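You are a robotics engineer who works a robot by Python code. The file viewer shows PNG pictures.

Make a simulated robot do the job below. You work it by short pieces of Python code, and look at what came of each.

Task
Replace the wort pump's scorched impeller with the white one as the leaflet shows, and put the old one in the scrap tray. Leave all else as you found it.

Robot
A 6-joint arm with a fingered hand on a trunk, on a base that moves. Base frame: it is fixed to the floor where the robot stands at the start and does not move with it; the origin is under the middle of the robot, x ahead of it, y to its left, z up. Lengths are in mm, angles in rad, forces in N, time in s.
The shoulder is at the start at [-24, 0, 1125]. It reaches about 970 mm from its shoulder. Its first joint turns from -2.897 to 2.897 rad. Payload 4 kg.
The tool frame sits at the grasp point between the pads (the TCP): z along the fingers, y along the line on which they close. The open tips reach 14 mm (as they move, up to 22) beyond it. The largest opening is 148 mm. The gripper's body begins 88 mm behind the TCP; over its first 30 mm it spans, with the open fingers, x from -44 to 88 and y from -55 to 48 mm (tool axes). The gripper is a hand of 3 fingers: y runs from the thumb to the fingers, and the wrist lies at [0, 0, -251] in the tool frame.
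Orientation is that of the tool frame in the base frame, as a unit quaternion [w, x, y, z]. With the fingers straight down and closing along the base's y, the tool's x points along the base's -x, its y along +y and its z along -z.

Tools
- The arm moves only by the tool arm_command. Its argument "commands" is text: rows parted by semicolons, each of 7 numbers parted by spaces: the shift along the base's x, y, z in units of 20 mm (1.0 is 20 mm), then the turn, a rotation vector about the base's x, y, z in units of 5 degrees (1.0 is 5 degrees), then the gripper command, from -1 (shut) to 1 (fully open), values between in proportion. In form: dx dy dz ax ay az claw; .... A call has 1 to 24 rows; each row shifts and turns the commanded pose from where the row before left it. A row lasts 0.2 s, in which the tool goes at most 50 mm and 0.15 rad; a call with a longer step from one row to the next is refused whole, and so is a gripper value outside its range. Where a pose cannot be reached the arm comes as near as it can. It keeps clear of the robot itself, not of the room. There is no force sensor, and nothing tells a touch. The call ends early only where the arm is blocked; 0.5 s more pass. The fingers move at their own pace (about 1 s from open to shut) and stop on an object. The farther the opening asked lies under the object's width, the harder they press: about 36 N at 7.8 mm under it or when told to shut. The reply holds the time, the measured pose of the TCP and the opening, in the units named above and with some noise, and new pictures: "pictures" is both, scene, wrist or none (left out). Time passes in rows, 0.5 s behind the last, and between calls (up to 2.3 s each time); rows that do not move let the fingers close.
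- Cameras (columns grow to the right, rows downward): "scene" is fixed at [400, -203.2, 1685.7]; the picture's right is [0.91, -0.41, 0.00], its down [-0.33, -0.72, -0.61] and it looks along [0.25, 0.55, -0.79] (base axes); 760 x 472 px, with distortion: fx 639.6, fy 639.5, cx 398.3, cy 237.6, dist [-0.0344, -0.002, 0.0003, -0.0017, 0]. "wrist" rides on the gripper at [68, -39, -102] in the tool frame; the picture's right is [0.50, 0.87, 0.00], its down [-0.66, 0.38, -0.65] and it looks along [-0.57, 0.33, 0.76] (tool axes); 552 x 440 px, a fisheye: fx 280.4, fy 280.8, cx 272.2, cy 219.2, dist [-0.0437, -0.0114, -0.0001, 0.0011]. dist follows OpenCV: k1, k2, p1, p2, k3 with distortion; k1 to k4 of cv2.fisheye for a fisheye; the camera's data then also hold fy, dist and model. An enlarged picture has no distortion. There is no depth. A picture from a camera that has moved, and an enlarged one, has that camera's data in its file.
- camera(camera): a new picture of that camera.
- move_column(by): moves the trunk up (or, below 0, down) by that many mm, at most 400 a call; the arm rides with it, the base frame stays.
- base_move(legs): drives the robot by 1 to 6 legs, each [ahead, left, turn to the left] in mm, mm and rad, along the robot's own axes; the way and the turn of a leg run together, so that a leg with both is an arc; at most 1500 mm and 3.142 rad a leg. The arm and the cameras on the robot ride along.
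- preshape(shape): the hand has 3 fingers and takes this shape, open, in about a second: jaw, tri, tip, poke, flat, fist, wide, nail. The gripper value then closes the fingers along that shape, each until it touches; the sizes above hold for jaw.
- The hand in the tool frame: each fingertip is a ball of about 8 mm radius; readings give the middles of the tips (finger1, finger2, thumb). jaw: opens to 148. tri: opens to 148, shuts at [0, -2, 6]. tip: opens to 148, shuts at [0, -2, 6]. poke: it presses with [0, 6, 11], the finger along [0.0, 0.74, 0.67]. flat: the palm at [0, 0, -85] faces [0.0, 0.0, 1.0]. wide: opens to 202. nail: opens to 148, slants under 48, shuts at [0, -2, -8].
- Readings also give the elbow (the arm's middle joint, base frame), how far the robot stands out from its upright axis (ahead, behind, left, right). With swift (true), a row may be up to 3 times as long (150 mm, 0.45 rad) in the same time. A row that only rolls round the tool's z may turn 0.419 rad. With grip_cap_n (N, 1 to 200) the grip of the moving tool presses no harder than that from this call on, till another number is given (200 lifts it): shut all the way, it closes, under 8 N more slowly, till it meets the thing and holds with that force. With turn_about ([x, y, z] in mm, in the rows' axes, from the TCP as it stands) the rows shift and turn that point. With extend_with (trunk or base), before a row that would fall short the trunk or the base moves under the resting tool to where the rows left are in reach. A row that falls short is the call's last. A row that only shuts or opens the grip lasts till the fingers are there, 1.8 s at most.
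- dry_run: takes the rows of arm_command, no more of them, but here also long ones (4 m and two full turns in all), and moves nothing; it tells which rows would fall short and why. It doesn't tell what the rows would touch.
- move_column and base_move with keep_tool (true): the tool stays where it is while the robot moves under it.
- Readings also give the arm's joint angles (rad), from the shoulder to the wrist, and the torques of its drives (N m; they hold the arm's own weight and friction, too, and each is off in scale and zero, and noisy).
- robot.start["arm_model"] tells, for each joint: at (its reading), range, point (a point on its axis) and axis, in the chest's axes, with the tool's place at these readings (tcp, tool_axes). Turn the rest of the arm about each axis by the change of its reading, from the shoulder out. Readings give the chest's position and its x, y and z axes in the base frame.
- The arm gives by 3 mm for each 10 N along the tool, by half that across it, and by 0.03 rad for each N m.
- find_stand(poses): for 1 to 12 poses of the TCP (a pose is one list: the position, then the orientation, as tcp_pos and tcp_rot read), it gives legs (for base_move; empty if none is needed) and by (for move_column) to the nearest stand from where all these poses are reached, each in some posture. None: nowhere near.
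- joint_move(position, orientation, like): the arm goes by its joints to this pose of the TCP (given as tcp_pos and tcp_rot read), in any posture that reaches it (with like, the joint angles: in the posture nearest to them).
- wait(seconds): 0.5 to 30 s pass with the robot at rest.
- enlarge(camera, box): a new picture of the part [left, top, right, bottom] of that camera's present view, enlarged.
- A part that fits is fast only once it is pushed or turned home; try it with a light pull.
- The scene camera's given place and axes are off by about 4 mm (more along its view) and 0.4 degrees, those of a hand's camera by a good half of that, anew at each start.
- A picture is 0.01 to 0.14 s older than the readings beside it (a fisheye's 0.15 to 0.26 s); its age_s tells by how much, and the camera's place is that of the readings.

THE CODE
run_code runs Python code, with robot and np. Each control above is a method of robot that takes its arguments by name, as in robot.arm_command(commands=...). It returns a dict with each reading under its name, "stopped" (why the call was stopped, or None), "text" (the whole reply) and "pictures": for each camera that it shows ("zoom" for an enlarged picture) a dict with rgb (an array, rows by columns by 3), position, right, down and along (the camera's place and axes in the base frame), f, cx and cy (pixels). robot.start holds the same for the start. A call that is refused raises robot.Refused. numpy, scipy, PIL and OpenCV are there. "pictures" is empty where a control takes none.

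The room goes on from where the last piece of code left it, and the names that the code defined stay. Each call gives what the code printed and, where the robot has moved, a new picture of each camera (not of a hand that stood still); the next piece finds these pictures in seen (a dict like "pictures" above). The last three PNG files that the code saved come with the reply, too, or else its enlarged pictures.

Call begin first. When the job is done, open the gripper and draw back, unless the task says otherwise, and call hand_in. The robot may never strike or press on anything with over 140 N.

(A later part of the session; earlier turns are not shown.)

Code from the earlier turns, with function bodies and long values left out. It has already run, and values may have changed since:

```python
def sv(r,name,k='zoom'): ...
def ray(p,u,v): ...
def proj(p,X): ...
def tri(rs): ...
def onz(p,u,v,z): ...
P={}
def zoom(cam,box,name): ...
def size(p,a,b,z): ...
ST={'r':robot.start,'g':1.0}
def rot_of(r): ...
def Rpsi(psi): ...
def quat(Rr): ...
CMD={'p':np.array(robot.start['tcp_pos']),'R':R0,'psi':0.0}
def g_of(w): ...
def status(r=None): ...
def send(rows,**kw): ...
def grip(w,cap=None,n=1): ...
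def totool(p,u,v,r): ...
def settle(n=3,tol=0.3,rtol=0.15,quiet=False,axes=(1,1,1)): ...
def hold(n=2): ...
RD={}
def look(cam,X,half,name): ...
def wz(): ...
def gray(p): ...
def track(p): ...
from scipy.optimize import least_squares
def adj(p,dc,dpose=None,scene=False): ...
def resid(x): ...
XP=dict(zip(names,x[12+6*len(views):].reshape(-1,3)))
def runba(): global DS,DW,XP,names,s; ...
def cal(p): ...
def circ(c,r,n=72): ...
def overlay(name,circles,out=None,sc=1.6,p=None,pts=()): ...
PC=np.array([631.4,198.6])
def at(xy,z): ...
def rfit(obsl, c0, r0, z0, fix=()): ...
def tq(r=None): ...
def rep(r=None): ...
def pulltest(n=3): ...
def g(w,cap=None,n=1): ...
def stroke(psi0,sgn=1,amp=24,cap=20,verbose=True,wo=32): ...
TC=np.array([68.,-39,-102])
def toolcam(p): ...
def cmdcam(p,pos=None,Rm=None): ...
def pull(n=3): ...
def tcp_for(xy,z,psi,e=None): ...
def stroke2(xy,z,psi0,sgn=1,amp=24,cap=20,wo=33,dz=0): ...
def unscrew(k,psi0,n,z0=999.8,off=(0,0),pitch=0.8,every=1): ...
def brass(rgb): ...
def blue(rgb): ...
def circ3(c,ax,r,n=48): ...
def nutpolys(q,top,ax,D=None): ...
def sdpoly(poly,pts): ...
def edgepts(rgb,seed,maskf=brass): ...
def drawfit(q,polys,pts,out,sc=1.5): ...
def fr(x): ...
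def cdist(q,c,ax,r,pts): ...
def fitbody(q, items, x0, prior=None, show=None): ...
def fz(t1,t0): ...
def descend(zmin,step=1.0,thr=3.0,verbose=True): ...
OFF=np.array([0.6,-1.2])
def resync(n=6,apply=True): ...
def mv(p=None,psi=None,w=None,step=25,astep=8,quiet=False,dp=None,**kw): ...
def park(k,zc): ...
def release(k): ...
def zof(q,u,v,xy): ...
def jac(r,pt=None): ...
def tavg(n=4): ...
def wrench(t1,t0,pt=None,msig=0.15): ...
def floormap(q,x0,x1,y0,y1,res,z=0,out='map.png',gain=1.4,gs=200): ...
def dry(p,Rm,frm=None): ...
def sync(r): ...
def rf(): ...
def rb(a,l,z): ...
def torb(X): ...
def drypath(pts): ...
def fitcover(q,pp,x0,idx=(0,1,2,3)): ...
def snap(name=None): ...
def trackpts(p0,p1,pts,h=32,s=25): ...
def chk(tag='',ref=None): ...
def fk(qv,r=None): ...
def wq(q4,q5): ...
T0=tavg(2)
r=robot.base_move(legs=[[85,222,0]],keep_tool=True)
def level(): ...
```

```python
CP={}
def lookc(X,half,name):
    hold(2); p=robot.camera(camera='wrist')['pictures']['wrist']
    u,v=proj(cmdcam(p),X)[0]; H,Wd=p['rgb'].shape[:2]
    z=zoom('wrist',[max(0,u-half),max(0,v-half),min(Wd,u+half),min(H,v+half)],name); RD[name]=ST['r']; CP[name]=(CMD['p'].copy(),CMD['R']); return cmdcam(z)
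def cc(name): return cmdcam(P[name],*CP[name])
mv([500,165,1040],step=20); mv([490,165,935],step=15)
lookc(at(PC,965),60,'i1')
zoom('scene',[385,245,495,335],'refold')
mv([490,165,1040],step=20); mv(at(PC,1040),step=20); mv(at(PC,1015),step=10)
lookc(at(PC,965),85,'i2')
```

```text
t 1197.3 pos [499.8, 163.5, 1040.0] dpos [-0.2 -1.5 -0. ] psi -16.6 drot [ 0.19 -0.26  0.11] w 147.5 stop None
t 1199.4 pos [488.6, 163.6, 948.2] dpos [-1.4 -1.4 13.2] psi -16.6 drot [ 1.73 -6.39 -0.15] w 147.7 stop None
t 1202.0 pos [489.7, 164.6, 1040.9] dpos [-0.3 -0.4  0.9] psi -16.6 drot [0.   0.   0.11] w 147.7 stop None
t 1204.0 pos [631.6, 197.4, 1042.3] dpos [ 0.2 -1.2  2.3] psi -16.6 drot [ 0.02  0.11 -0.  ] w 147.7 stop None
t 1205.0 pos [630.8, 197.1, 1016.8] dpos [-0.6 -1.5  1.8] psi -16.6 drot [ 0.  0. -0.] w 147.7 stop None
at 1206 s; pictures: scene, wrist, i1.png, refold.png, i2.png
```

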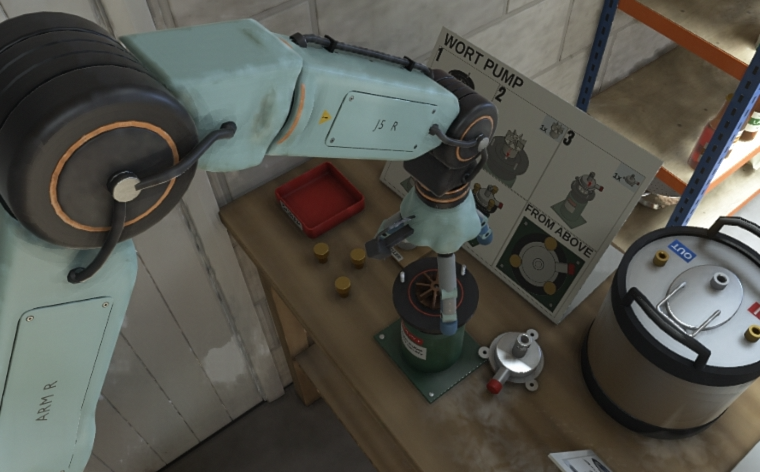

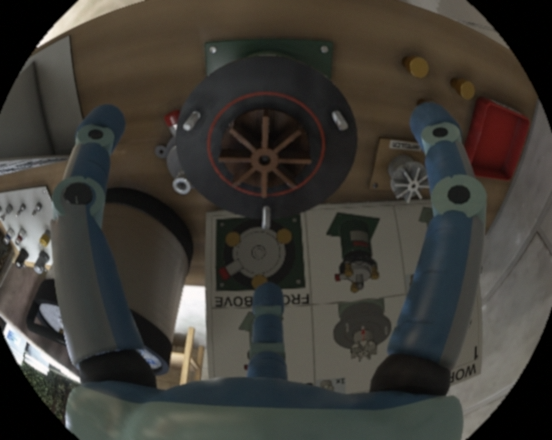

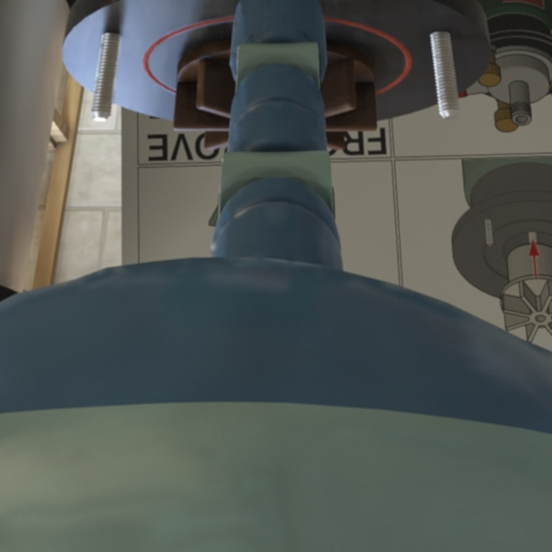

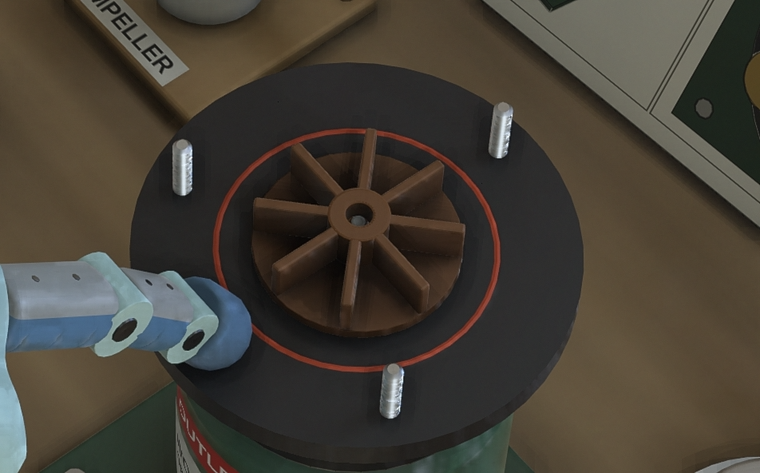

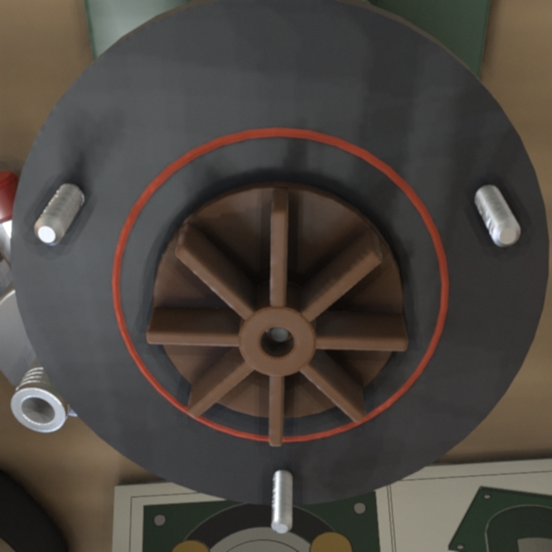

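```python
qs=cal(P['refold']); qw=cc('i2')
print('hub top',zof(qs,360,213,PC),'shaft top',zof(qs,358,220,PC))
for k,a,b in [('A',(393,370),(47,234)),('B',(181,145),(506,238)),('C',(504,108),(281,528)),('hub',(360,213),(277,343))]:
    X,e=tri([ray(qs,*a),ray(qw,*b)]); print(k,X.round(1),e)
zt=zof(qs,360,213,PC)[2]
for uv in [(254,203),(295,145),(371,129),(441,163),(464,228),(427,287),(347,303),(274,270)]:
    X=onz(qs,*uv,zt); d=X[:2]-PC; print(np.hypot(*d).round(1),np.degrees(np.arctan2(d[1],d[0])).round(1))
print('disc',rfit([('refold',252,240),('refold',462,240),('refold',357,333),('refold',340,153),('refold',290,313),('refold',420,315)],PC,27,963))
print('oring',rfit([('refold',216,248),('refold',497,248),('refold',357,369),('refold',350,131)],PC,36,961))
overlay('refold',[(at(PC,zt),27),(at(PC,964),27),(at(PC,961),27),(at(PC,zt),8),(at(PC,zt),3.5)],sc=1.8)
q3=cal(P['s3']); IM=XP['imp'][:2]; print(XP['imp'])
zi=XP['imp'][2]
overlay('s3',[(at(IM,zi),27),(at(IM,zi-15),27),(at(IM,zi-18),27),(at(IM,zi-45),20),(at(IM,zi),8),(at(IM,zi),3.5)],sc=1.8)
```

```text
hub top [631.8 198.4 976. ] shaft top [631.4 198.6 972.7]
A [618.  152.4 980.3] [0.6, 0.6]
B [598.5 232.3 982.6] [0.9, 0.9]
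C [678.  208.8 981.4] [0.4, 0.4]
hub [631.6 197.7 977.7] [0.4, 0.4]
26.4 148.8
25.8 102.2
25.9 56.2
26.3 10.3
26.8 -34.5
27.3 -78.1
26.8 -122.6
27.4 -166.6
disc (array([ 27. , 962.8]), array([-0.5, -0.1,  0.1,  0.2,  0.4, -0.3]))
oring (array([ 35.9, 960. ]), array([-0.1,  0.1,  0. , -0. ]))
[682.55168288 395.37842773 854.79909864]
at 1206 s; pictures: refold_o.png, s3_o.png
```

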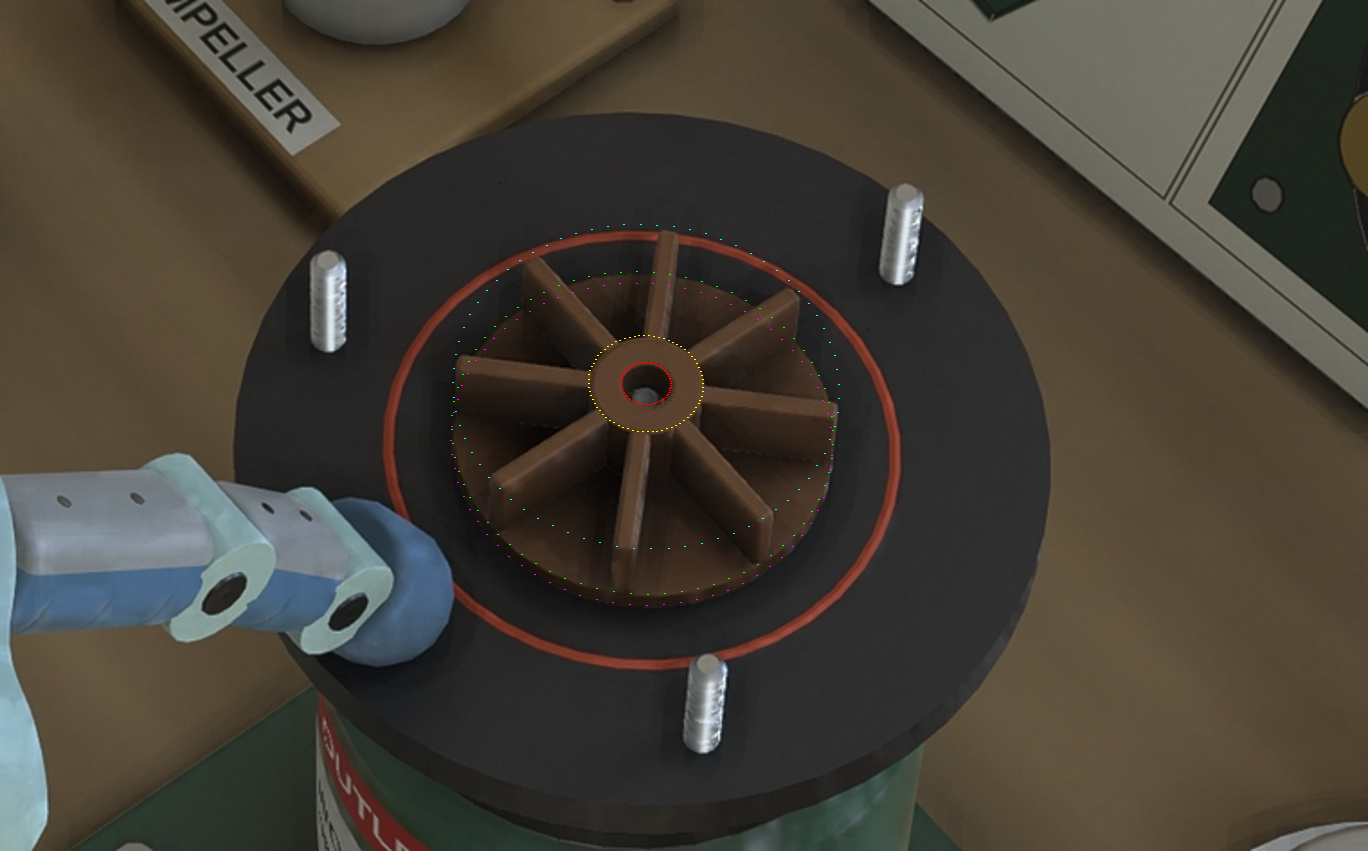

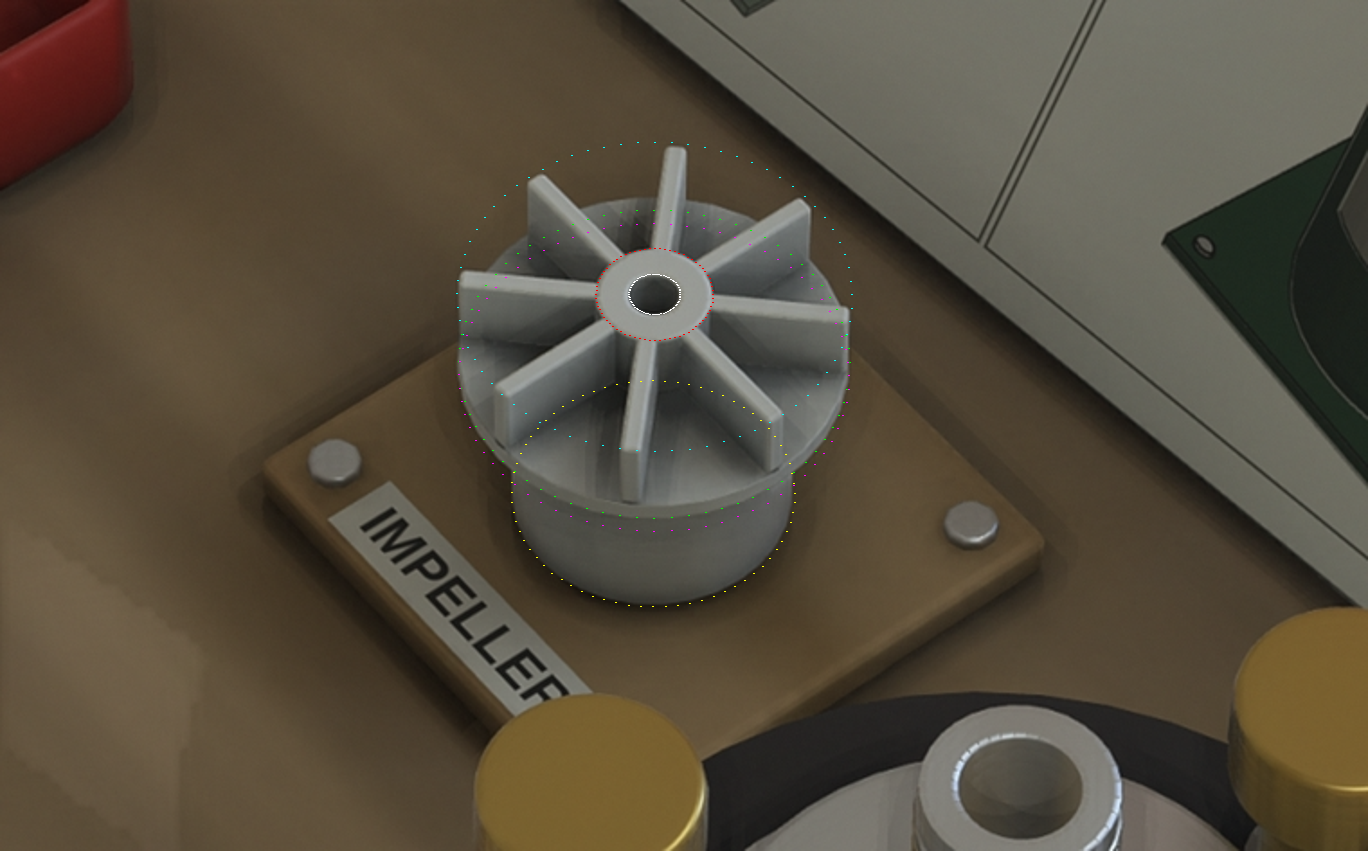

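```python
g(74); mv(at(PC,1030),psi=-71.5,step=12); resync()
mv(at(PC+OFF*0.5,1000),step=8)
qq=lookc(at(PC,968),100,'i3')
overlay('i3',[(at(PC,976.5),8),(at(PC,976.5),27),(at(PC,960.7),36)],p=qq)
```

```text
t 1209.5 pos [630.6, 198.0, 1030.2] dpos [-0.8 -0.6  0.2] psi -71.5 drot [-0.09  0.07 -0.11] w 73.4 stop None
resync [ 0.25 -1.05  0.23] [0.5  0.87 0.34]
t 1214.0 pos [630.4, 197.1, 999.5] dpos [-1.3 -0.9 -0.5] psi -71.5 drot [-0.16 -0.03 -0.11] w 73.4 stop None
at 1215 s; pictures: scene, wrist, i3.png, i3_o.png
```

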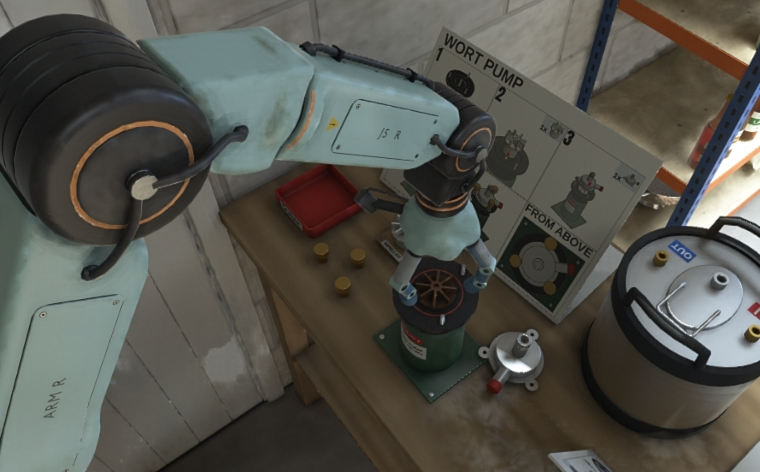

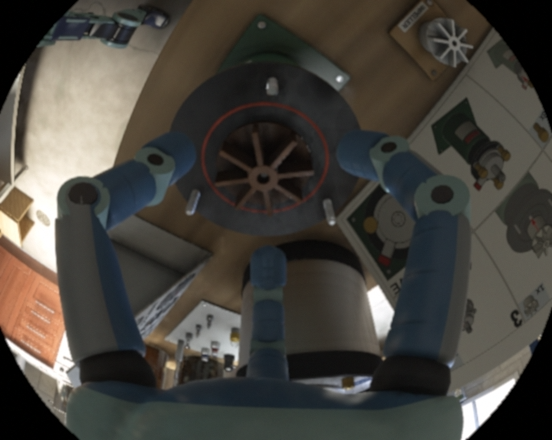

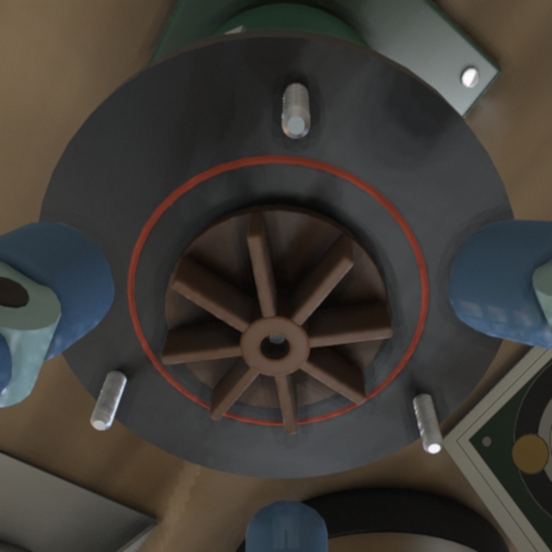

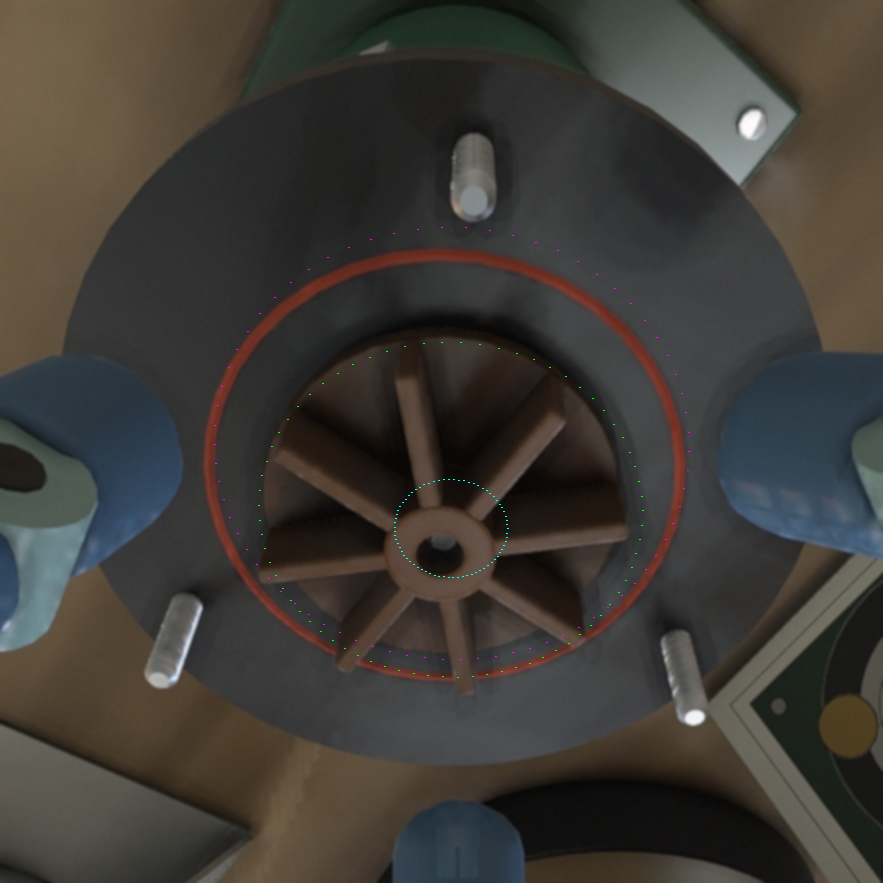

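```python
def redpts(rgb):
    a=rgb.astype(float); r,g_,b=a[...,0],a[...,1],a[...,2]
    s=(r-g_)/(r+g_+10); m=(s>0.27)&(r>60)
    ys,xs=np.nonzero(m); return np.stack([xs,ys],1).astype(float)
def rays(q,pts):
    d=np.outer((pts[:,0]-q['cx'])/q['f'],q['right'])+np.outer((pts[:,1]-q['cy'])/q['f'],q['down'])+q['along']; return d
def onzv(q,pts,z):
    d=rays(q,pts); return q['position']+d*((z-q['position'][2])/d[:,2])[:,None]
RR=35.9
def fitring(q,c0,fixz=False):
    pts=redpts(q['rgb']); c=np.array(c0,float)
    for tol in (7,3,1.6):
        rr=np.linalg.norm(onzv(q,pts,c[2])[:,:2]-c[:2],axis=1); sel=pts[np.abs(rr-RR)<tol]
        def f(x): return np.linalg.norm(onzv(q,sel,c0[2] if fixz else x[2])[:,:2]-x[:2],axis=1)-RR
        s=least_squares(f,c,loss='soft_l1',f_scale=0.7); c=s.x.copy()
        if fixz: c[2]=c0[2]
    return c,len(sel)
RB=[150,50,390,270]
def wsnap(box=RB):
    return robot.enlarge(camera='wrist',box=box)['pictures']['zoom']
CAL=[]
for ps in [-71.5,-111.5,-151.5,-191.5,-131.5,-51.5,-11.5,28.5,-31.5,-71.5]:
    mv(psi=ps,astep=12,quiet=True); hold(2); p=wsnap(); c,n=fitring(toolcam(p),[0,0,39.5]); CAL.append((ps,c,ST['r']))
    print(ps,c.round(2),n,(np.array(ST['r']['tcp_pos'])-CMD['p']).round(1),(CMD['p']+Rpsi(ps).apply(c)).round(1))
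A=[];b=[]
for ps,c,_ in CAL:
    M=Rpsi(ps).inv().as_matrix()[:2,:2]; A.append(np.hstack([np.eye(2),M])); b.append(c[:2])
sol=np.linalg.lstsq(np.vstack(A),np.concatenate(b),rcond=None)[0]; print('e',sol[:2].round(2),'d',sol[2:].round(2),(np.vstack(A)@sol-np.concatenate(b)).round(1))
```

```text
-71.5 [-2.34  0.28 37.93] 2563 [-1.4 -0.9 -0.1] [632.7 195.9 962. ]
-111.5 [-1.86  1.79 37.91] 2843 [-1.2 -1.4 -0.1] [632.7 195.6 962.1]
-151.5 [-1.05  2.95 37.96] 2916 [-1.2 -1.3 -0.1] [632.2 194.9 962. ]
-191.5 [ 0.32  3.24 37.92] 3627 [-1.2 -1.2  0. ] [631.4 194.8 962. ]
-131.5 [-1.85  2.48 37.93] 3158 [-1.3 -1.1  0. ] [632.4 195.  962. ]
-51.5 [-1.9  -0.51 37.87] 2687 [-1.4 -0.9 -0.3] [632.5 196.2 962.1]
-11.5 [-0.41 -1.53 37.82] 2717 [-1.4 -0.9 -0.3] [631.8 196.4 962.1]
28.5 [ 1.56 -0.98 37.69] 3778 [-1.  -1.1 -0.3] [630.8 196.4 962.3]
-31.5 [-0.91 -1.22 37.86] 2855 [-1.  -1.1 -0.3] [631.9 196.5 962.1]
-71.5 [-2.31 -0.17 37.87] 2625 [-1.  -0.7 -0.2] [632.3 195.8 962.1]
e [0.09 0.94] d [-0.1  -2.41] [ 0.2 -0.2 -0.3 -0.1 -0.1  0.1  0.1  0.1  0.1 -0.   0.2 -0.1  0.1  0.1 -0.2 -0.1 -0.2  0.1  0.2  0.3]
at 1231 s; pictures: scene, wrist, 1812_zoom.png, 1815_zoom.png, 1818_zoom.png
```

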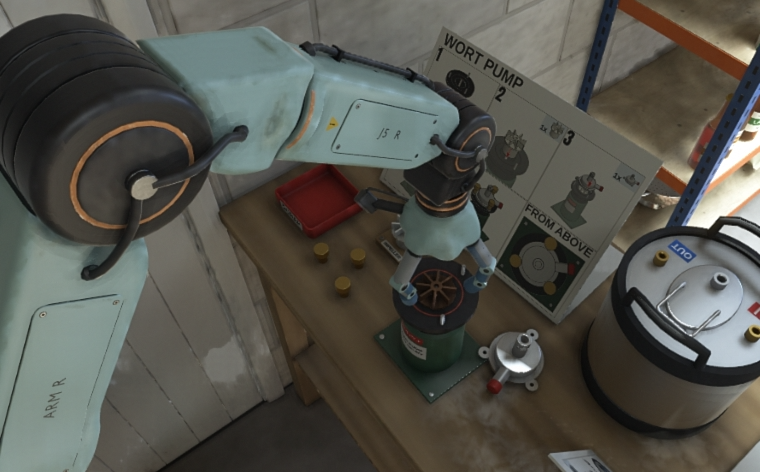

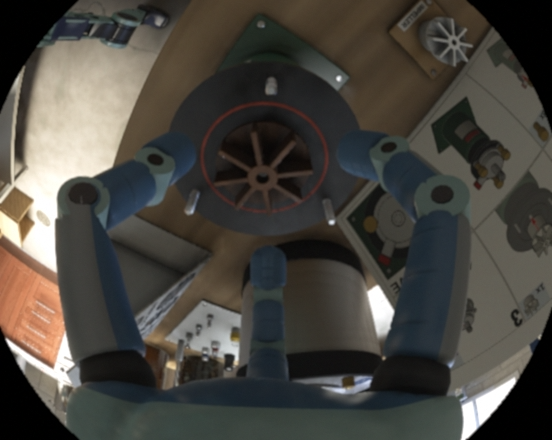

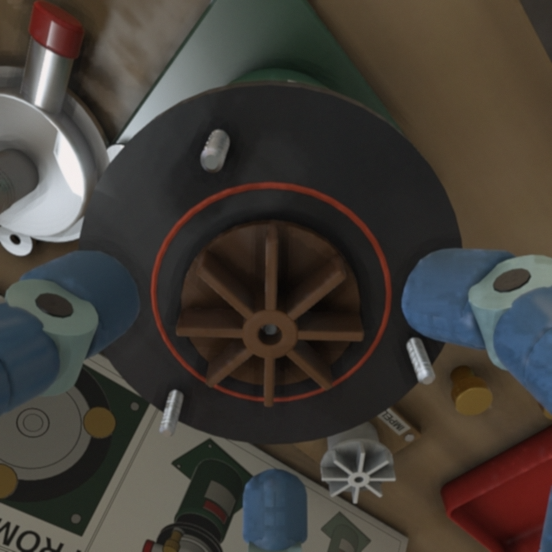

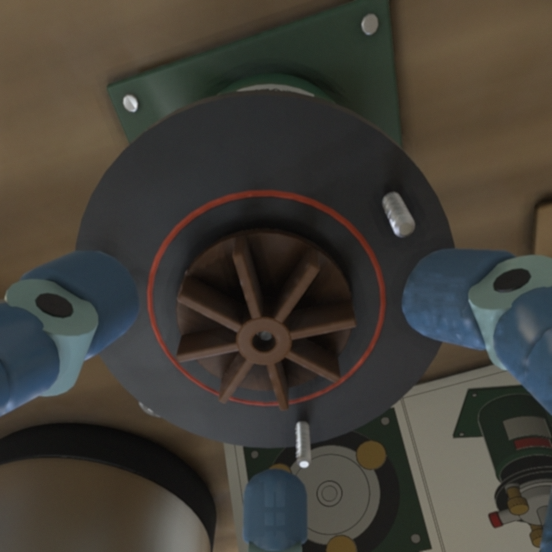

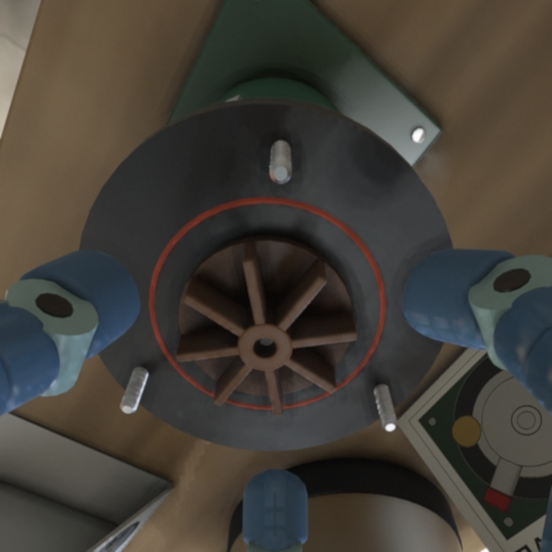

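```python
TC=TC-np.array([0.09,0.94,0])
def pumploc(z=962.0):
    hold(1); p=wsnap(); c,n=fitring(toolcam(p),[*(CMD['R'].inv().apply(at(PCc,z)-CMD['p']))]); X=CMD['p']+CMD['R'].apply(c)
    print('pump in tool',c.round(2),'cmd',X.round(2),n); return X
PCc=np.array([631.6,195.6])
mv(at(PCc,990),step=5); X=pumploc()
mv(at(X,982),step=4); T0=tavg(3)
for z in (980,978.5):
    mv(at(X,z),quiet=True); print(z,wrench(tavg(2),T0).round(1)[:3])
X=pumploc(); lookc(at(PCc,968),100,'i4')
g(35,cap=8); hold(5); rep(); print(ST['r']['fingertips'],wrench(tavg(2),T0).round(2))
lookc(at(PCc,968),100,'i5'); look('scene',at(PC,970),45,'i5s')
```

```text
t 1232.4 pos [631.6, 197.0, 990.1] dpos [-0.   1.4  0.1] psi -71.5 drot [-0.32 -0.05  0.05] w 73.4 stop None
pump in tool [ 0.1  -0.45 27.98] cmd [631.18 195.57 961.99] 2787
t 1233.4 pos [630.6, 195.9, 980.9] dpos [-0.5  0.3 -1.1] psi -71.5 drot [-0.32 -0.05  0.05] w 73.4 stop None
980 [ 0.2 -0.5  0.2]
978.5 [ 0.2 -0.2  0.5]
pump in tool [-0.38  0.72 16.86] cmd [631.94 195.48 961.61] 2953
[631.1 195.6 978.5] -71.5 d [-0.7  0.2  0.2] rz 0.05 w 50.4 tq [-0.35, -19.34, 0.31, -5.86, -0.07, 0.13, 0.02]
[[27.6, 16.3, 6.1], [-28.6, 15.5, 6.4], [-0.6, -31.8, 5.3]] [ 0.02 -0.34 -0.51  0.06  0.01  0.01]
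at 1241 s; pictures: scene, wrist, i4.png, i5.png, i5s.png
```

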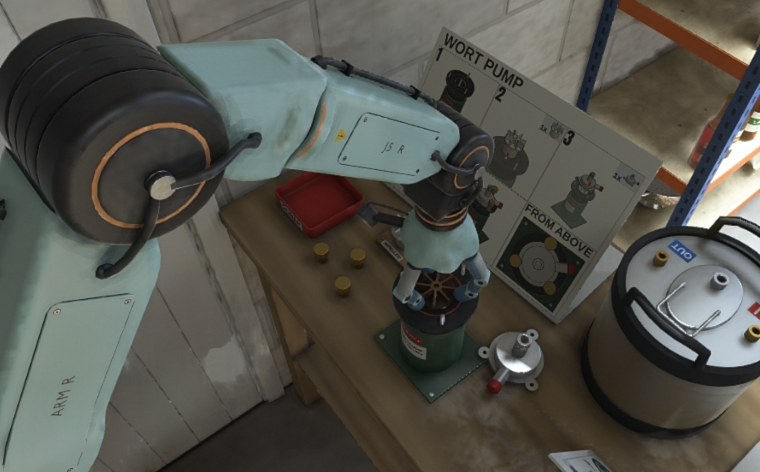

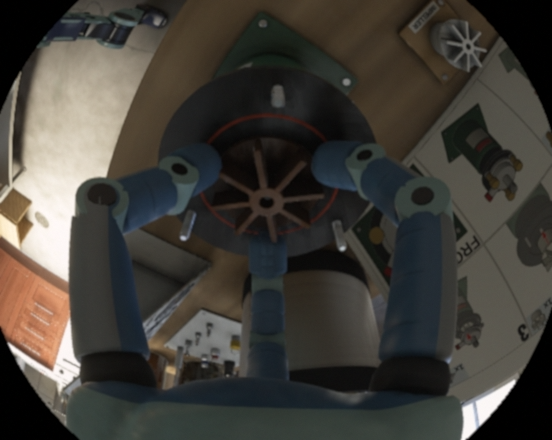

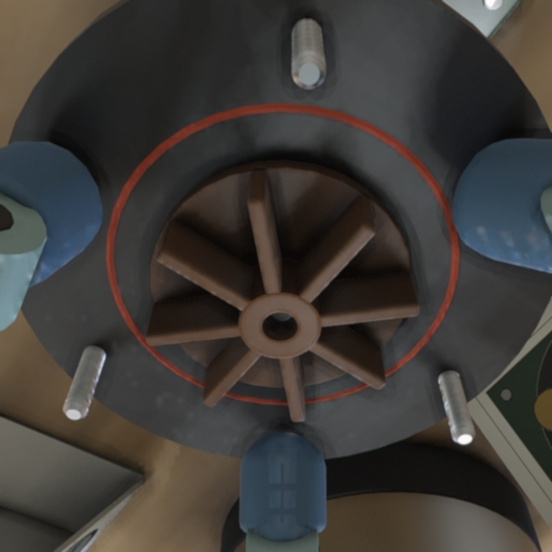

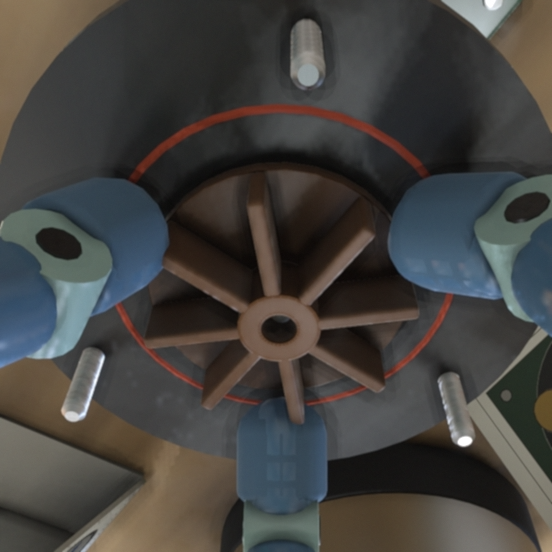

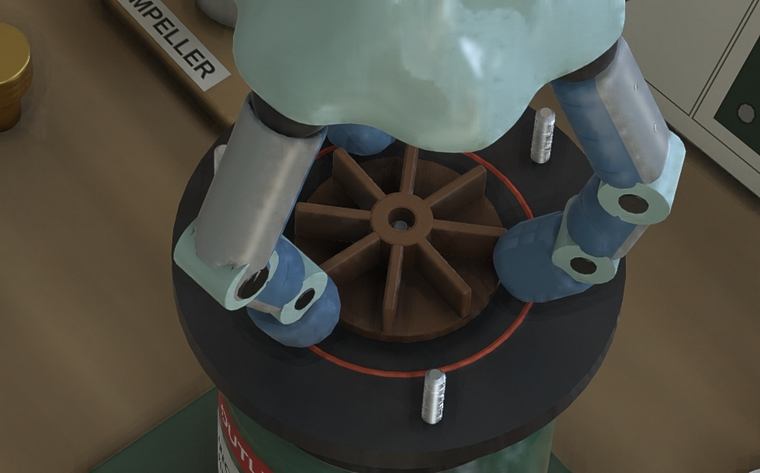

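```python
g(62); hold(2); T0=tavg(3)
for z in (977.5,976.5,975.5,974.5):
    mv([*CMD['p'][:2],z],quiet=True); F=wrench(tavg(2),T0); print(z,F.round(1)[:3],ST['r']['tcp_pos'])
    if F[2]>2.5: break
mv(dp=[0,0,1.2],quiet=True); T0=tavg(3); ZG=CMD['p'][2]
g(38,cap=12); hold(4); rep(); print(ST['r']['fingertips'])
h0=snap('j0'); HP=[tuple(proj(toolcam(h0),[0,0,CMD['p'][2]-977.7])[0])]; print(HP)
for i in range(6):
    mv(dp=[0,0,2],quiet=True); F=wrench(tavg(2),T0); print(CMD['p'][2],F.round(1)[:3],end=' '); chk()
snap('j1'); look('scene',at(PC,970),45,'i5s')
```

```text
977.5 [-0.1 -0.3 -0.2] [630.8, 195.9, 977.5]
976.5 [-0.3 -0.2 -0.2] [630.9, 197.1, 977.4]
975.5 [ 0.3 -0.2 -0.1] [629.8, 197.0, 975.3]
974.5 [0.1 0.2 1.8] [629.8, 197.1, 975.0]
[631.1 195.6 975.7] -71.5 d [0.4 0.6 0.2] rz 0.05 w 51.3 tq [-0.56, -19.08, 0.14, -6.36, -0.09, 0.1, 0.02]
[[28.0, 15.0, 5.0], [-28.4, 16.7, 4.9], [0.4, -31.9, 5.4]]
[(np.float64(244.19289572485405), np.float64(323.44766302025783))]
977.6666666666667 [ 0.   0.2 -1.7]  [(0, 0, 0.94)] w 51.3 t 1251.8
979.6666666666667 [ 0.1 -0.1 -1.9]  [(1, 0, 0.93)] w 51.4 t 1252.9
981.6666666666667 [ 0.1 -0.1 -1.3]  [(1, 0, 0.93)] w 51.4 t 1254.0
983.6666666666667 [ 0.1 -0.1 -0.9]  [(1, 0, 0.93)] w 51.4 t 1255.1
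985.6666666666667 [ 0.3 -0.1 -1.4]  [(2, 0, 0.92)] w 51.1 t 1256.4
987.6666666666667 [-0.  -0.2 -1.4]  [(2, 0, 0.92)] w 51.1 t 1257.6
at 1258 s; pictures: scene, wrist, j0.png, j1.png, i5s.png
```

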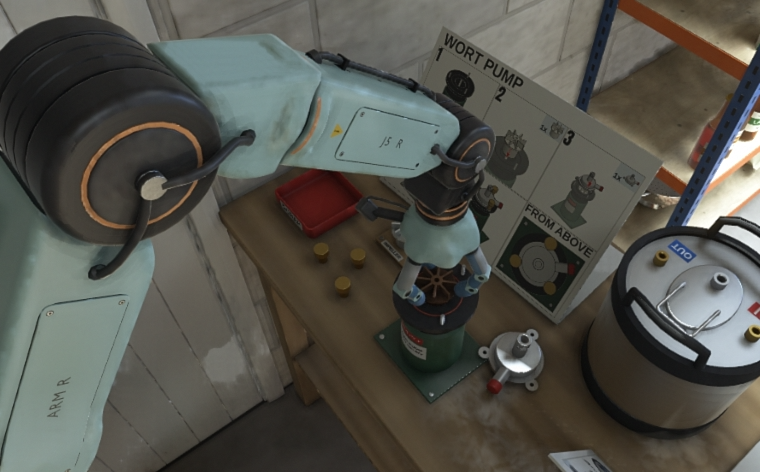

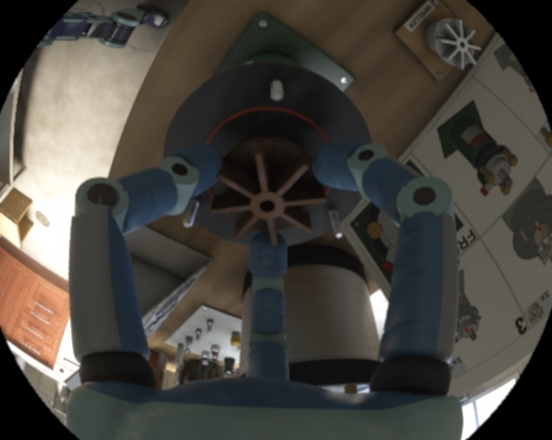

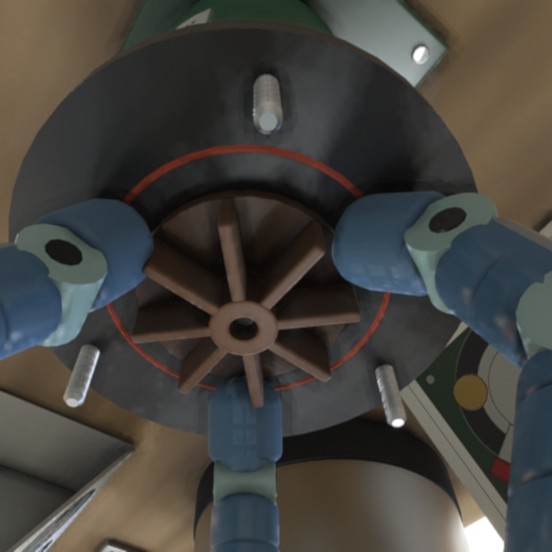

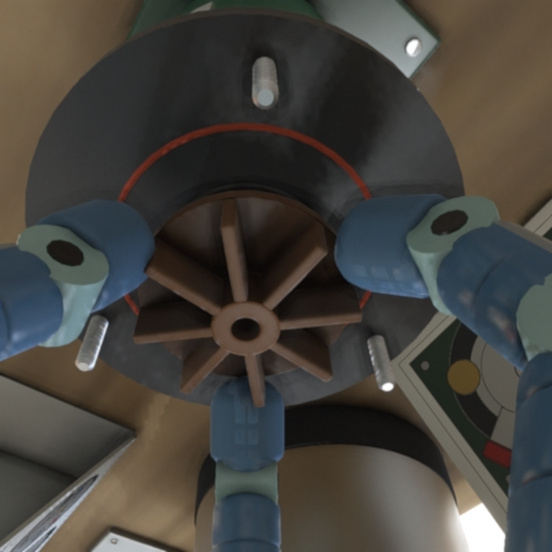

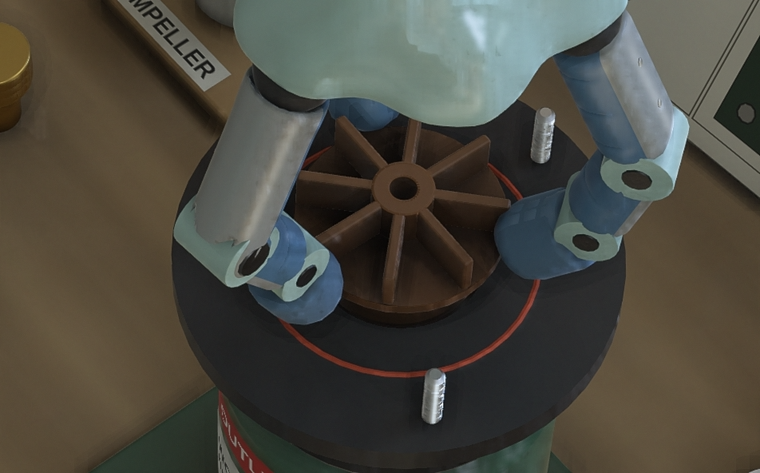

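```python
def guard(wref,lim=10):
    t=trackpts(h0,snap(),HP); w=ST['r']['grip_width']
    bad=abs(w-wref)>2 or max(abs(a) for p in t for a in p[:2])>lim
    print('   hold',t,w,'BAD' if bad else '')
    if bad: raise RuntimeError('hold changed')
for i in range(7):
    mv(dp=[0,0,6],step=3,quiet=True); F=wrench(tavg(1),T0); print(CMD['p'][2].round(1),F.round(1)[:3],end=' '); guard(51.3)
mv(dp=[0,0,8],step=4,quiet=True); guard(51.3)
snap('j1'); look('scene',at(PC,970),45,'i5s')
q=cal(P['s1']); cs=np.array([onz(q,*a,831) for a in [(90,148),(280,43),(414,173),(213,291)]]); print(cs.round(),cs.mean(0), onz(q,225,322,801))
TRAY=cs.mean(0)[:2]+(PCc-PC)
print(drypath([([590,330,1037],-16),(at(TRAY,930),-16),(at(TRAY,845),-16)]))
```

```text
993.7 [-0.4 -0.2 -2.4]    hold [(2, 0, 0.92)] 51.1 
999.7 [-0.2 -0.3 -1.2]    hold [(2, 0, 0.92)] 51.1 
1005.7 [-0.2 -0.3 -0.9]    hold [(3, 0, 0.92)] 51.1 
1011.7 [-0.4 -0.1 -0.4]    hold [(3, 0, 0.92)] 51.1 
1017.7 [-0.7 -0.4 -1.3]    hold [(3, 0, 0.92)] 51.1 
1023.7 [-0.4 -0.4 -1.7]    hold [(3, 0, 0.93)] 51.1 
1029.7 [-0.4 -0.4 -0.8]    hold [(3, 0, 0.91)] 51.1 
   hold [(3, 0, 0.91)] 51.3 
[[509. 581. 831.]
 [619. 609. 831.]
 [647. 499. 831.]
 [533. 471. 831.]] [576.89979661 540.02101498 831.        ] [536.96251259 474.76292129 801.        ]
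every row is in reach
fingertips at the last pose, as now bent (base frame): [[555.0, 560.0, 840.0], [609.0, 546.0, 840.0], [568.0, 507.0, 840.0]]
at 1266 s; pictures: scene, wrist, j1.png, i5s.png
```

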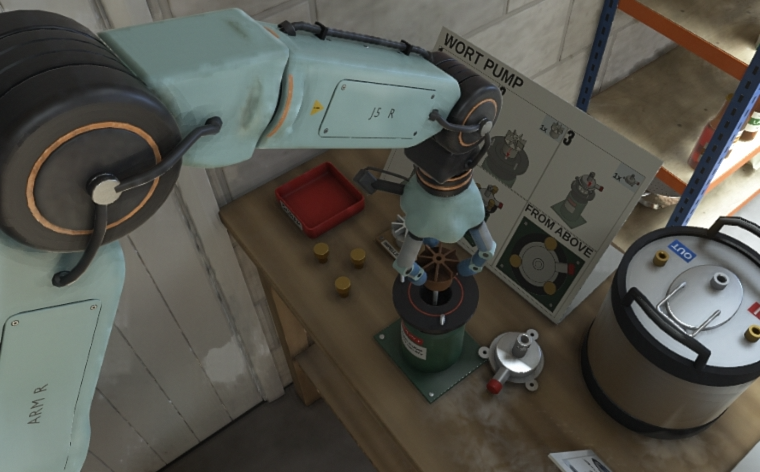

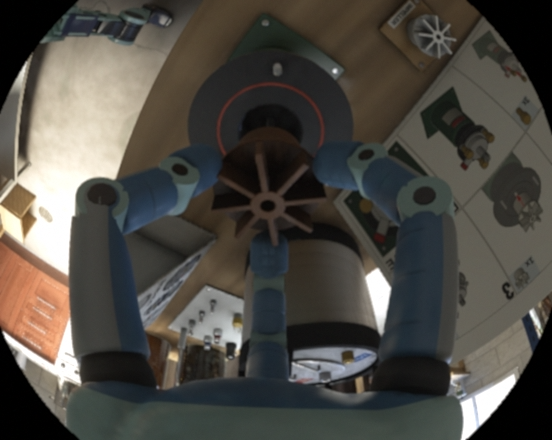

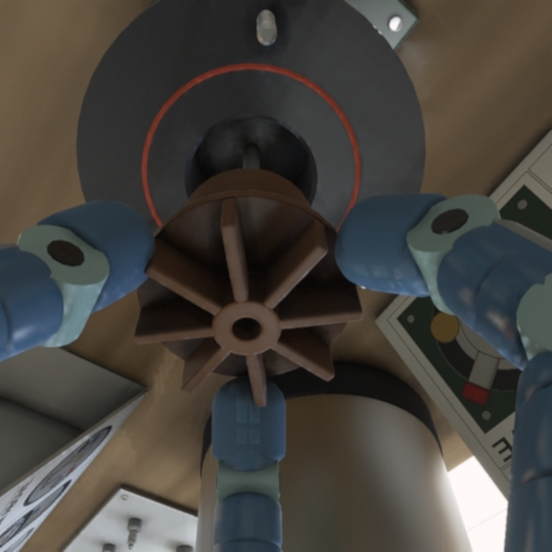

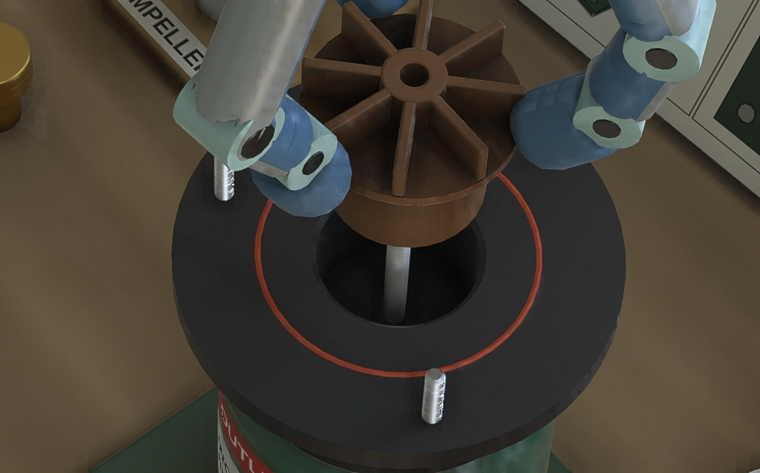

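```python
P['oldref']=P['j1']; CP['oldref']=(CMD['p'].copy(),CMD['R'])
mv([610,330,1037],psi=-45,step=15,astep=4); guard(51.3)
mv([590,470,950],psi=-16,step=15,astep=4); guard(51.3)
mv(at(TRAY,900),step=12); guard(51.3)
mv(at(TRAY,856),step=8); guard(51.3,14)
snap('j2'); T0=tavg(2)
for z in np.arange(854,839,-1.0):
    mv(at(TRAY,z),quiet=True); F=wrench(tavg(2),T0); print(z,F.round(1)[:3],ST['r']['tcp_pos'])
    if F[2]>3.5: break
look('scene',at(TRAY,830),55,'j3')
```

```text
t 1268.4 pos [611.2, 328.9, 1036.5] dpos [ 1.2 -1.1 -0.5] psi -45.0 drot [-0.04 -0.11  0.08] w 51.6 stop None
   hold [(2, 0, 0.9)] 51.6 
t 1271.5 pos [588.9, 471.2, 950.4] dpos [-1.1  1.2  0.4] psi -16.0 drot [-0.23  0.03  0.13] w 51.5 stop None
   hold [(2, 0, 0.9)] 51.5 
t 1273.7 pos [576.0, 537.2, 900.6] dpos [-1.1  0.2  0.6] psi -16.0 drot [-0.23  0.03  0.13] w 51.5 stop None
   hold [(2, 0, 0.9)] 51.5 
t 1275.3 pos [575.4, 537.3, 855.4] dpos [-1.7  0.3 -0.6] psi -16.0 drot [-0.23  0.03  0.13] w 51.4 stop None
   hold [(3, -1, 0.88)] 51.4 
854.0 [0.  0.1 0.1] [576.3, 538.4, 852.6]
853.0 [-0.3 -0.3  0.5] [576.4, 538.4, 852.0]
852.0 [ 0.1 -0.2  0.3] [576.2, 538.4, 850.5]
851.0 [-0.3 -0.2  0.5] [576.3, 538.4, 849.9]
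850.0 [ 0.1 -0.2  0. ] [577.3, 538.3, 849.7]
849.0 [-0.3  0.2  1.6] [576.7, 537.6, 848.4]
848.0 [ 0.1 -0.   3.5] [576.7, 537.6, 848.1]
847.0 [ 0.1 -0.2  5.3] [577.0, 536.9, 848.2]
at 1284 s; pictures: scene, wrist, j2.png, j3.png
```

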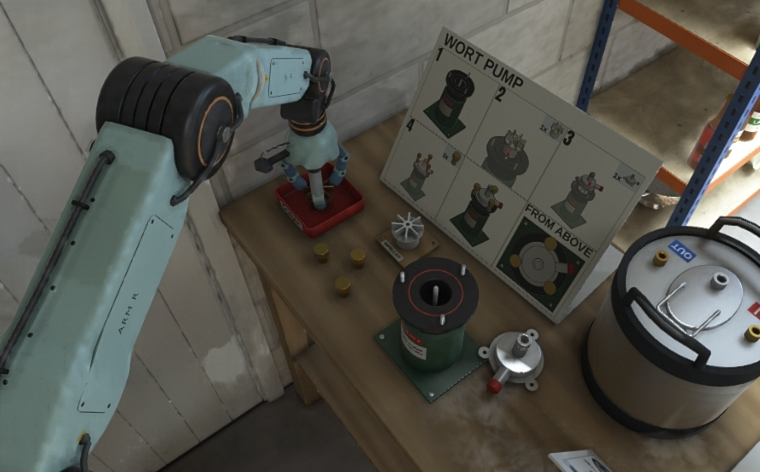

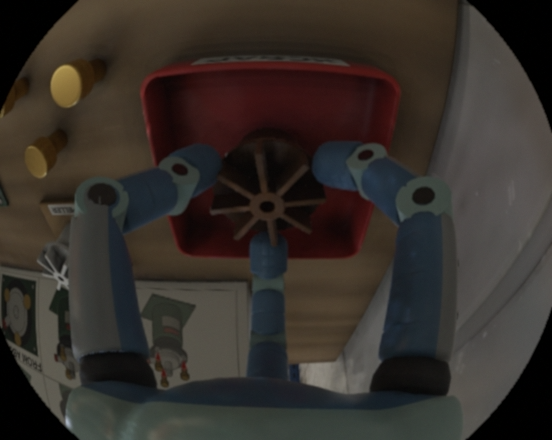

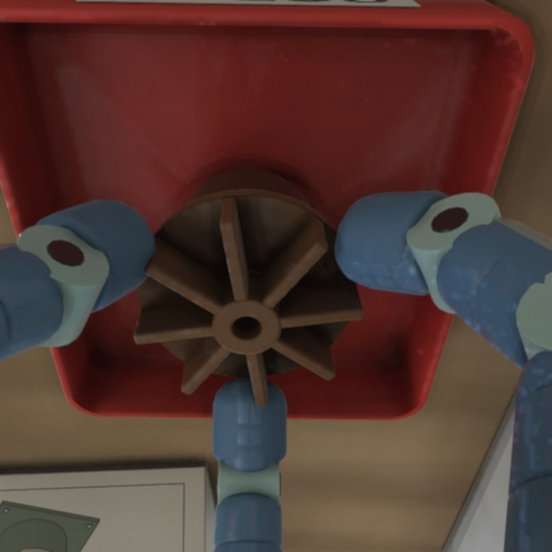

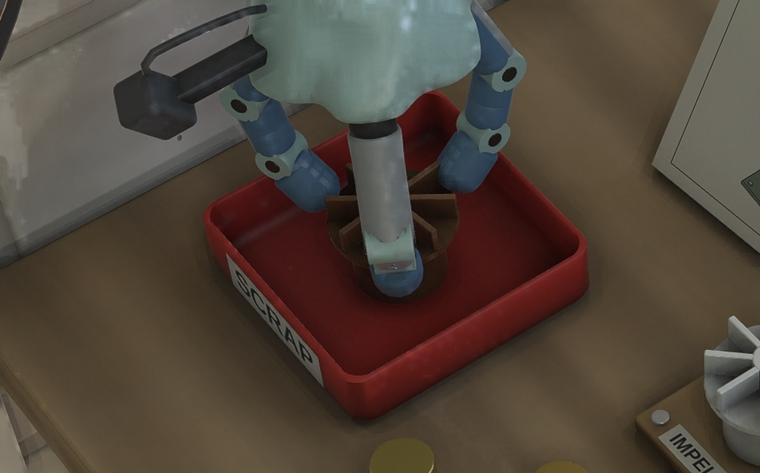

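```python
mv(dp=[0,0,1.2],quiet=True); g(68); hold(3); mv(dp=[0,0,30],step=8); mv(dp=[0,0,60],step=15)
g(74); IMc=np.array([682.6,392.4])
mv(at(IMc,940),psi=-71.5,step=15); mv(at(IMc,890),step=10)
qq=lookc(at(IMc,845),80,'m0'); 
overlay('m0',[(at(IMc,856),8),(at(IMc,856),26.5),(at(IMc,844),27)],p=qq)
look('scene',at(TRAY,830),55,'j3')
```

```text
t 1287.3 pos [576.7, 537.2, 877.1] dpos [-0.4  0.2 -1.1] psi -16.0 drot [-0.13 -0.1   0.13] w 68.5 stop None
t 1288.5 pos [575.9, 537.7, 938.6] dpos [-1.2  0.7  0.4] psi -16.0 drot [-0.13 -0.1   0.13] w 68.6 stop None
t 1292.1 pos [683.9, 391.9, 938.5] dpos [ 1.3 -0.5 -1.5] psi -71.5 drot [ 0.04  0.25 -0.11] w 73.4 stop None
t 1293.5 pos [682.5, 391.0, 888.8] dpos [-0.1 -1.4 -1.2] psi -71.5 drot [-0.03  0.16  0.05] w 73.4 stop None
at 1294 s; pictures: scene, wrist, m0.png, m0_o.png, j3.png
```

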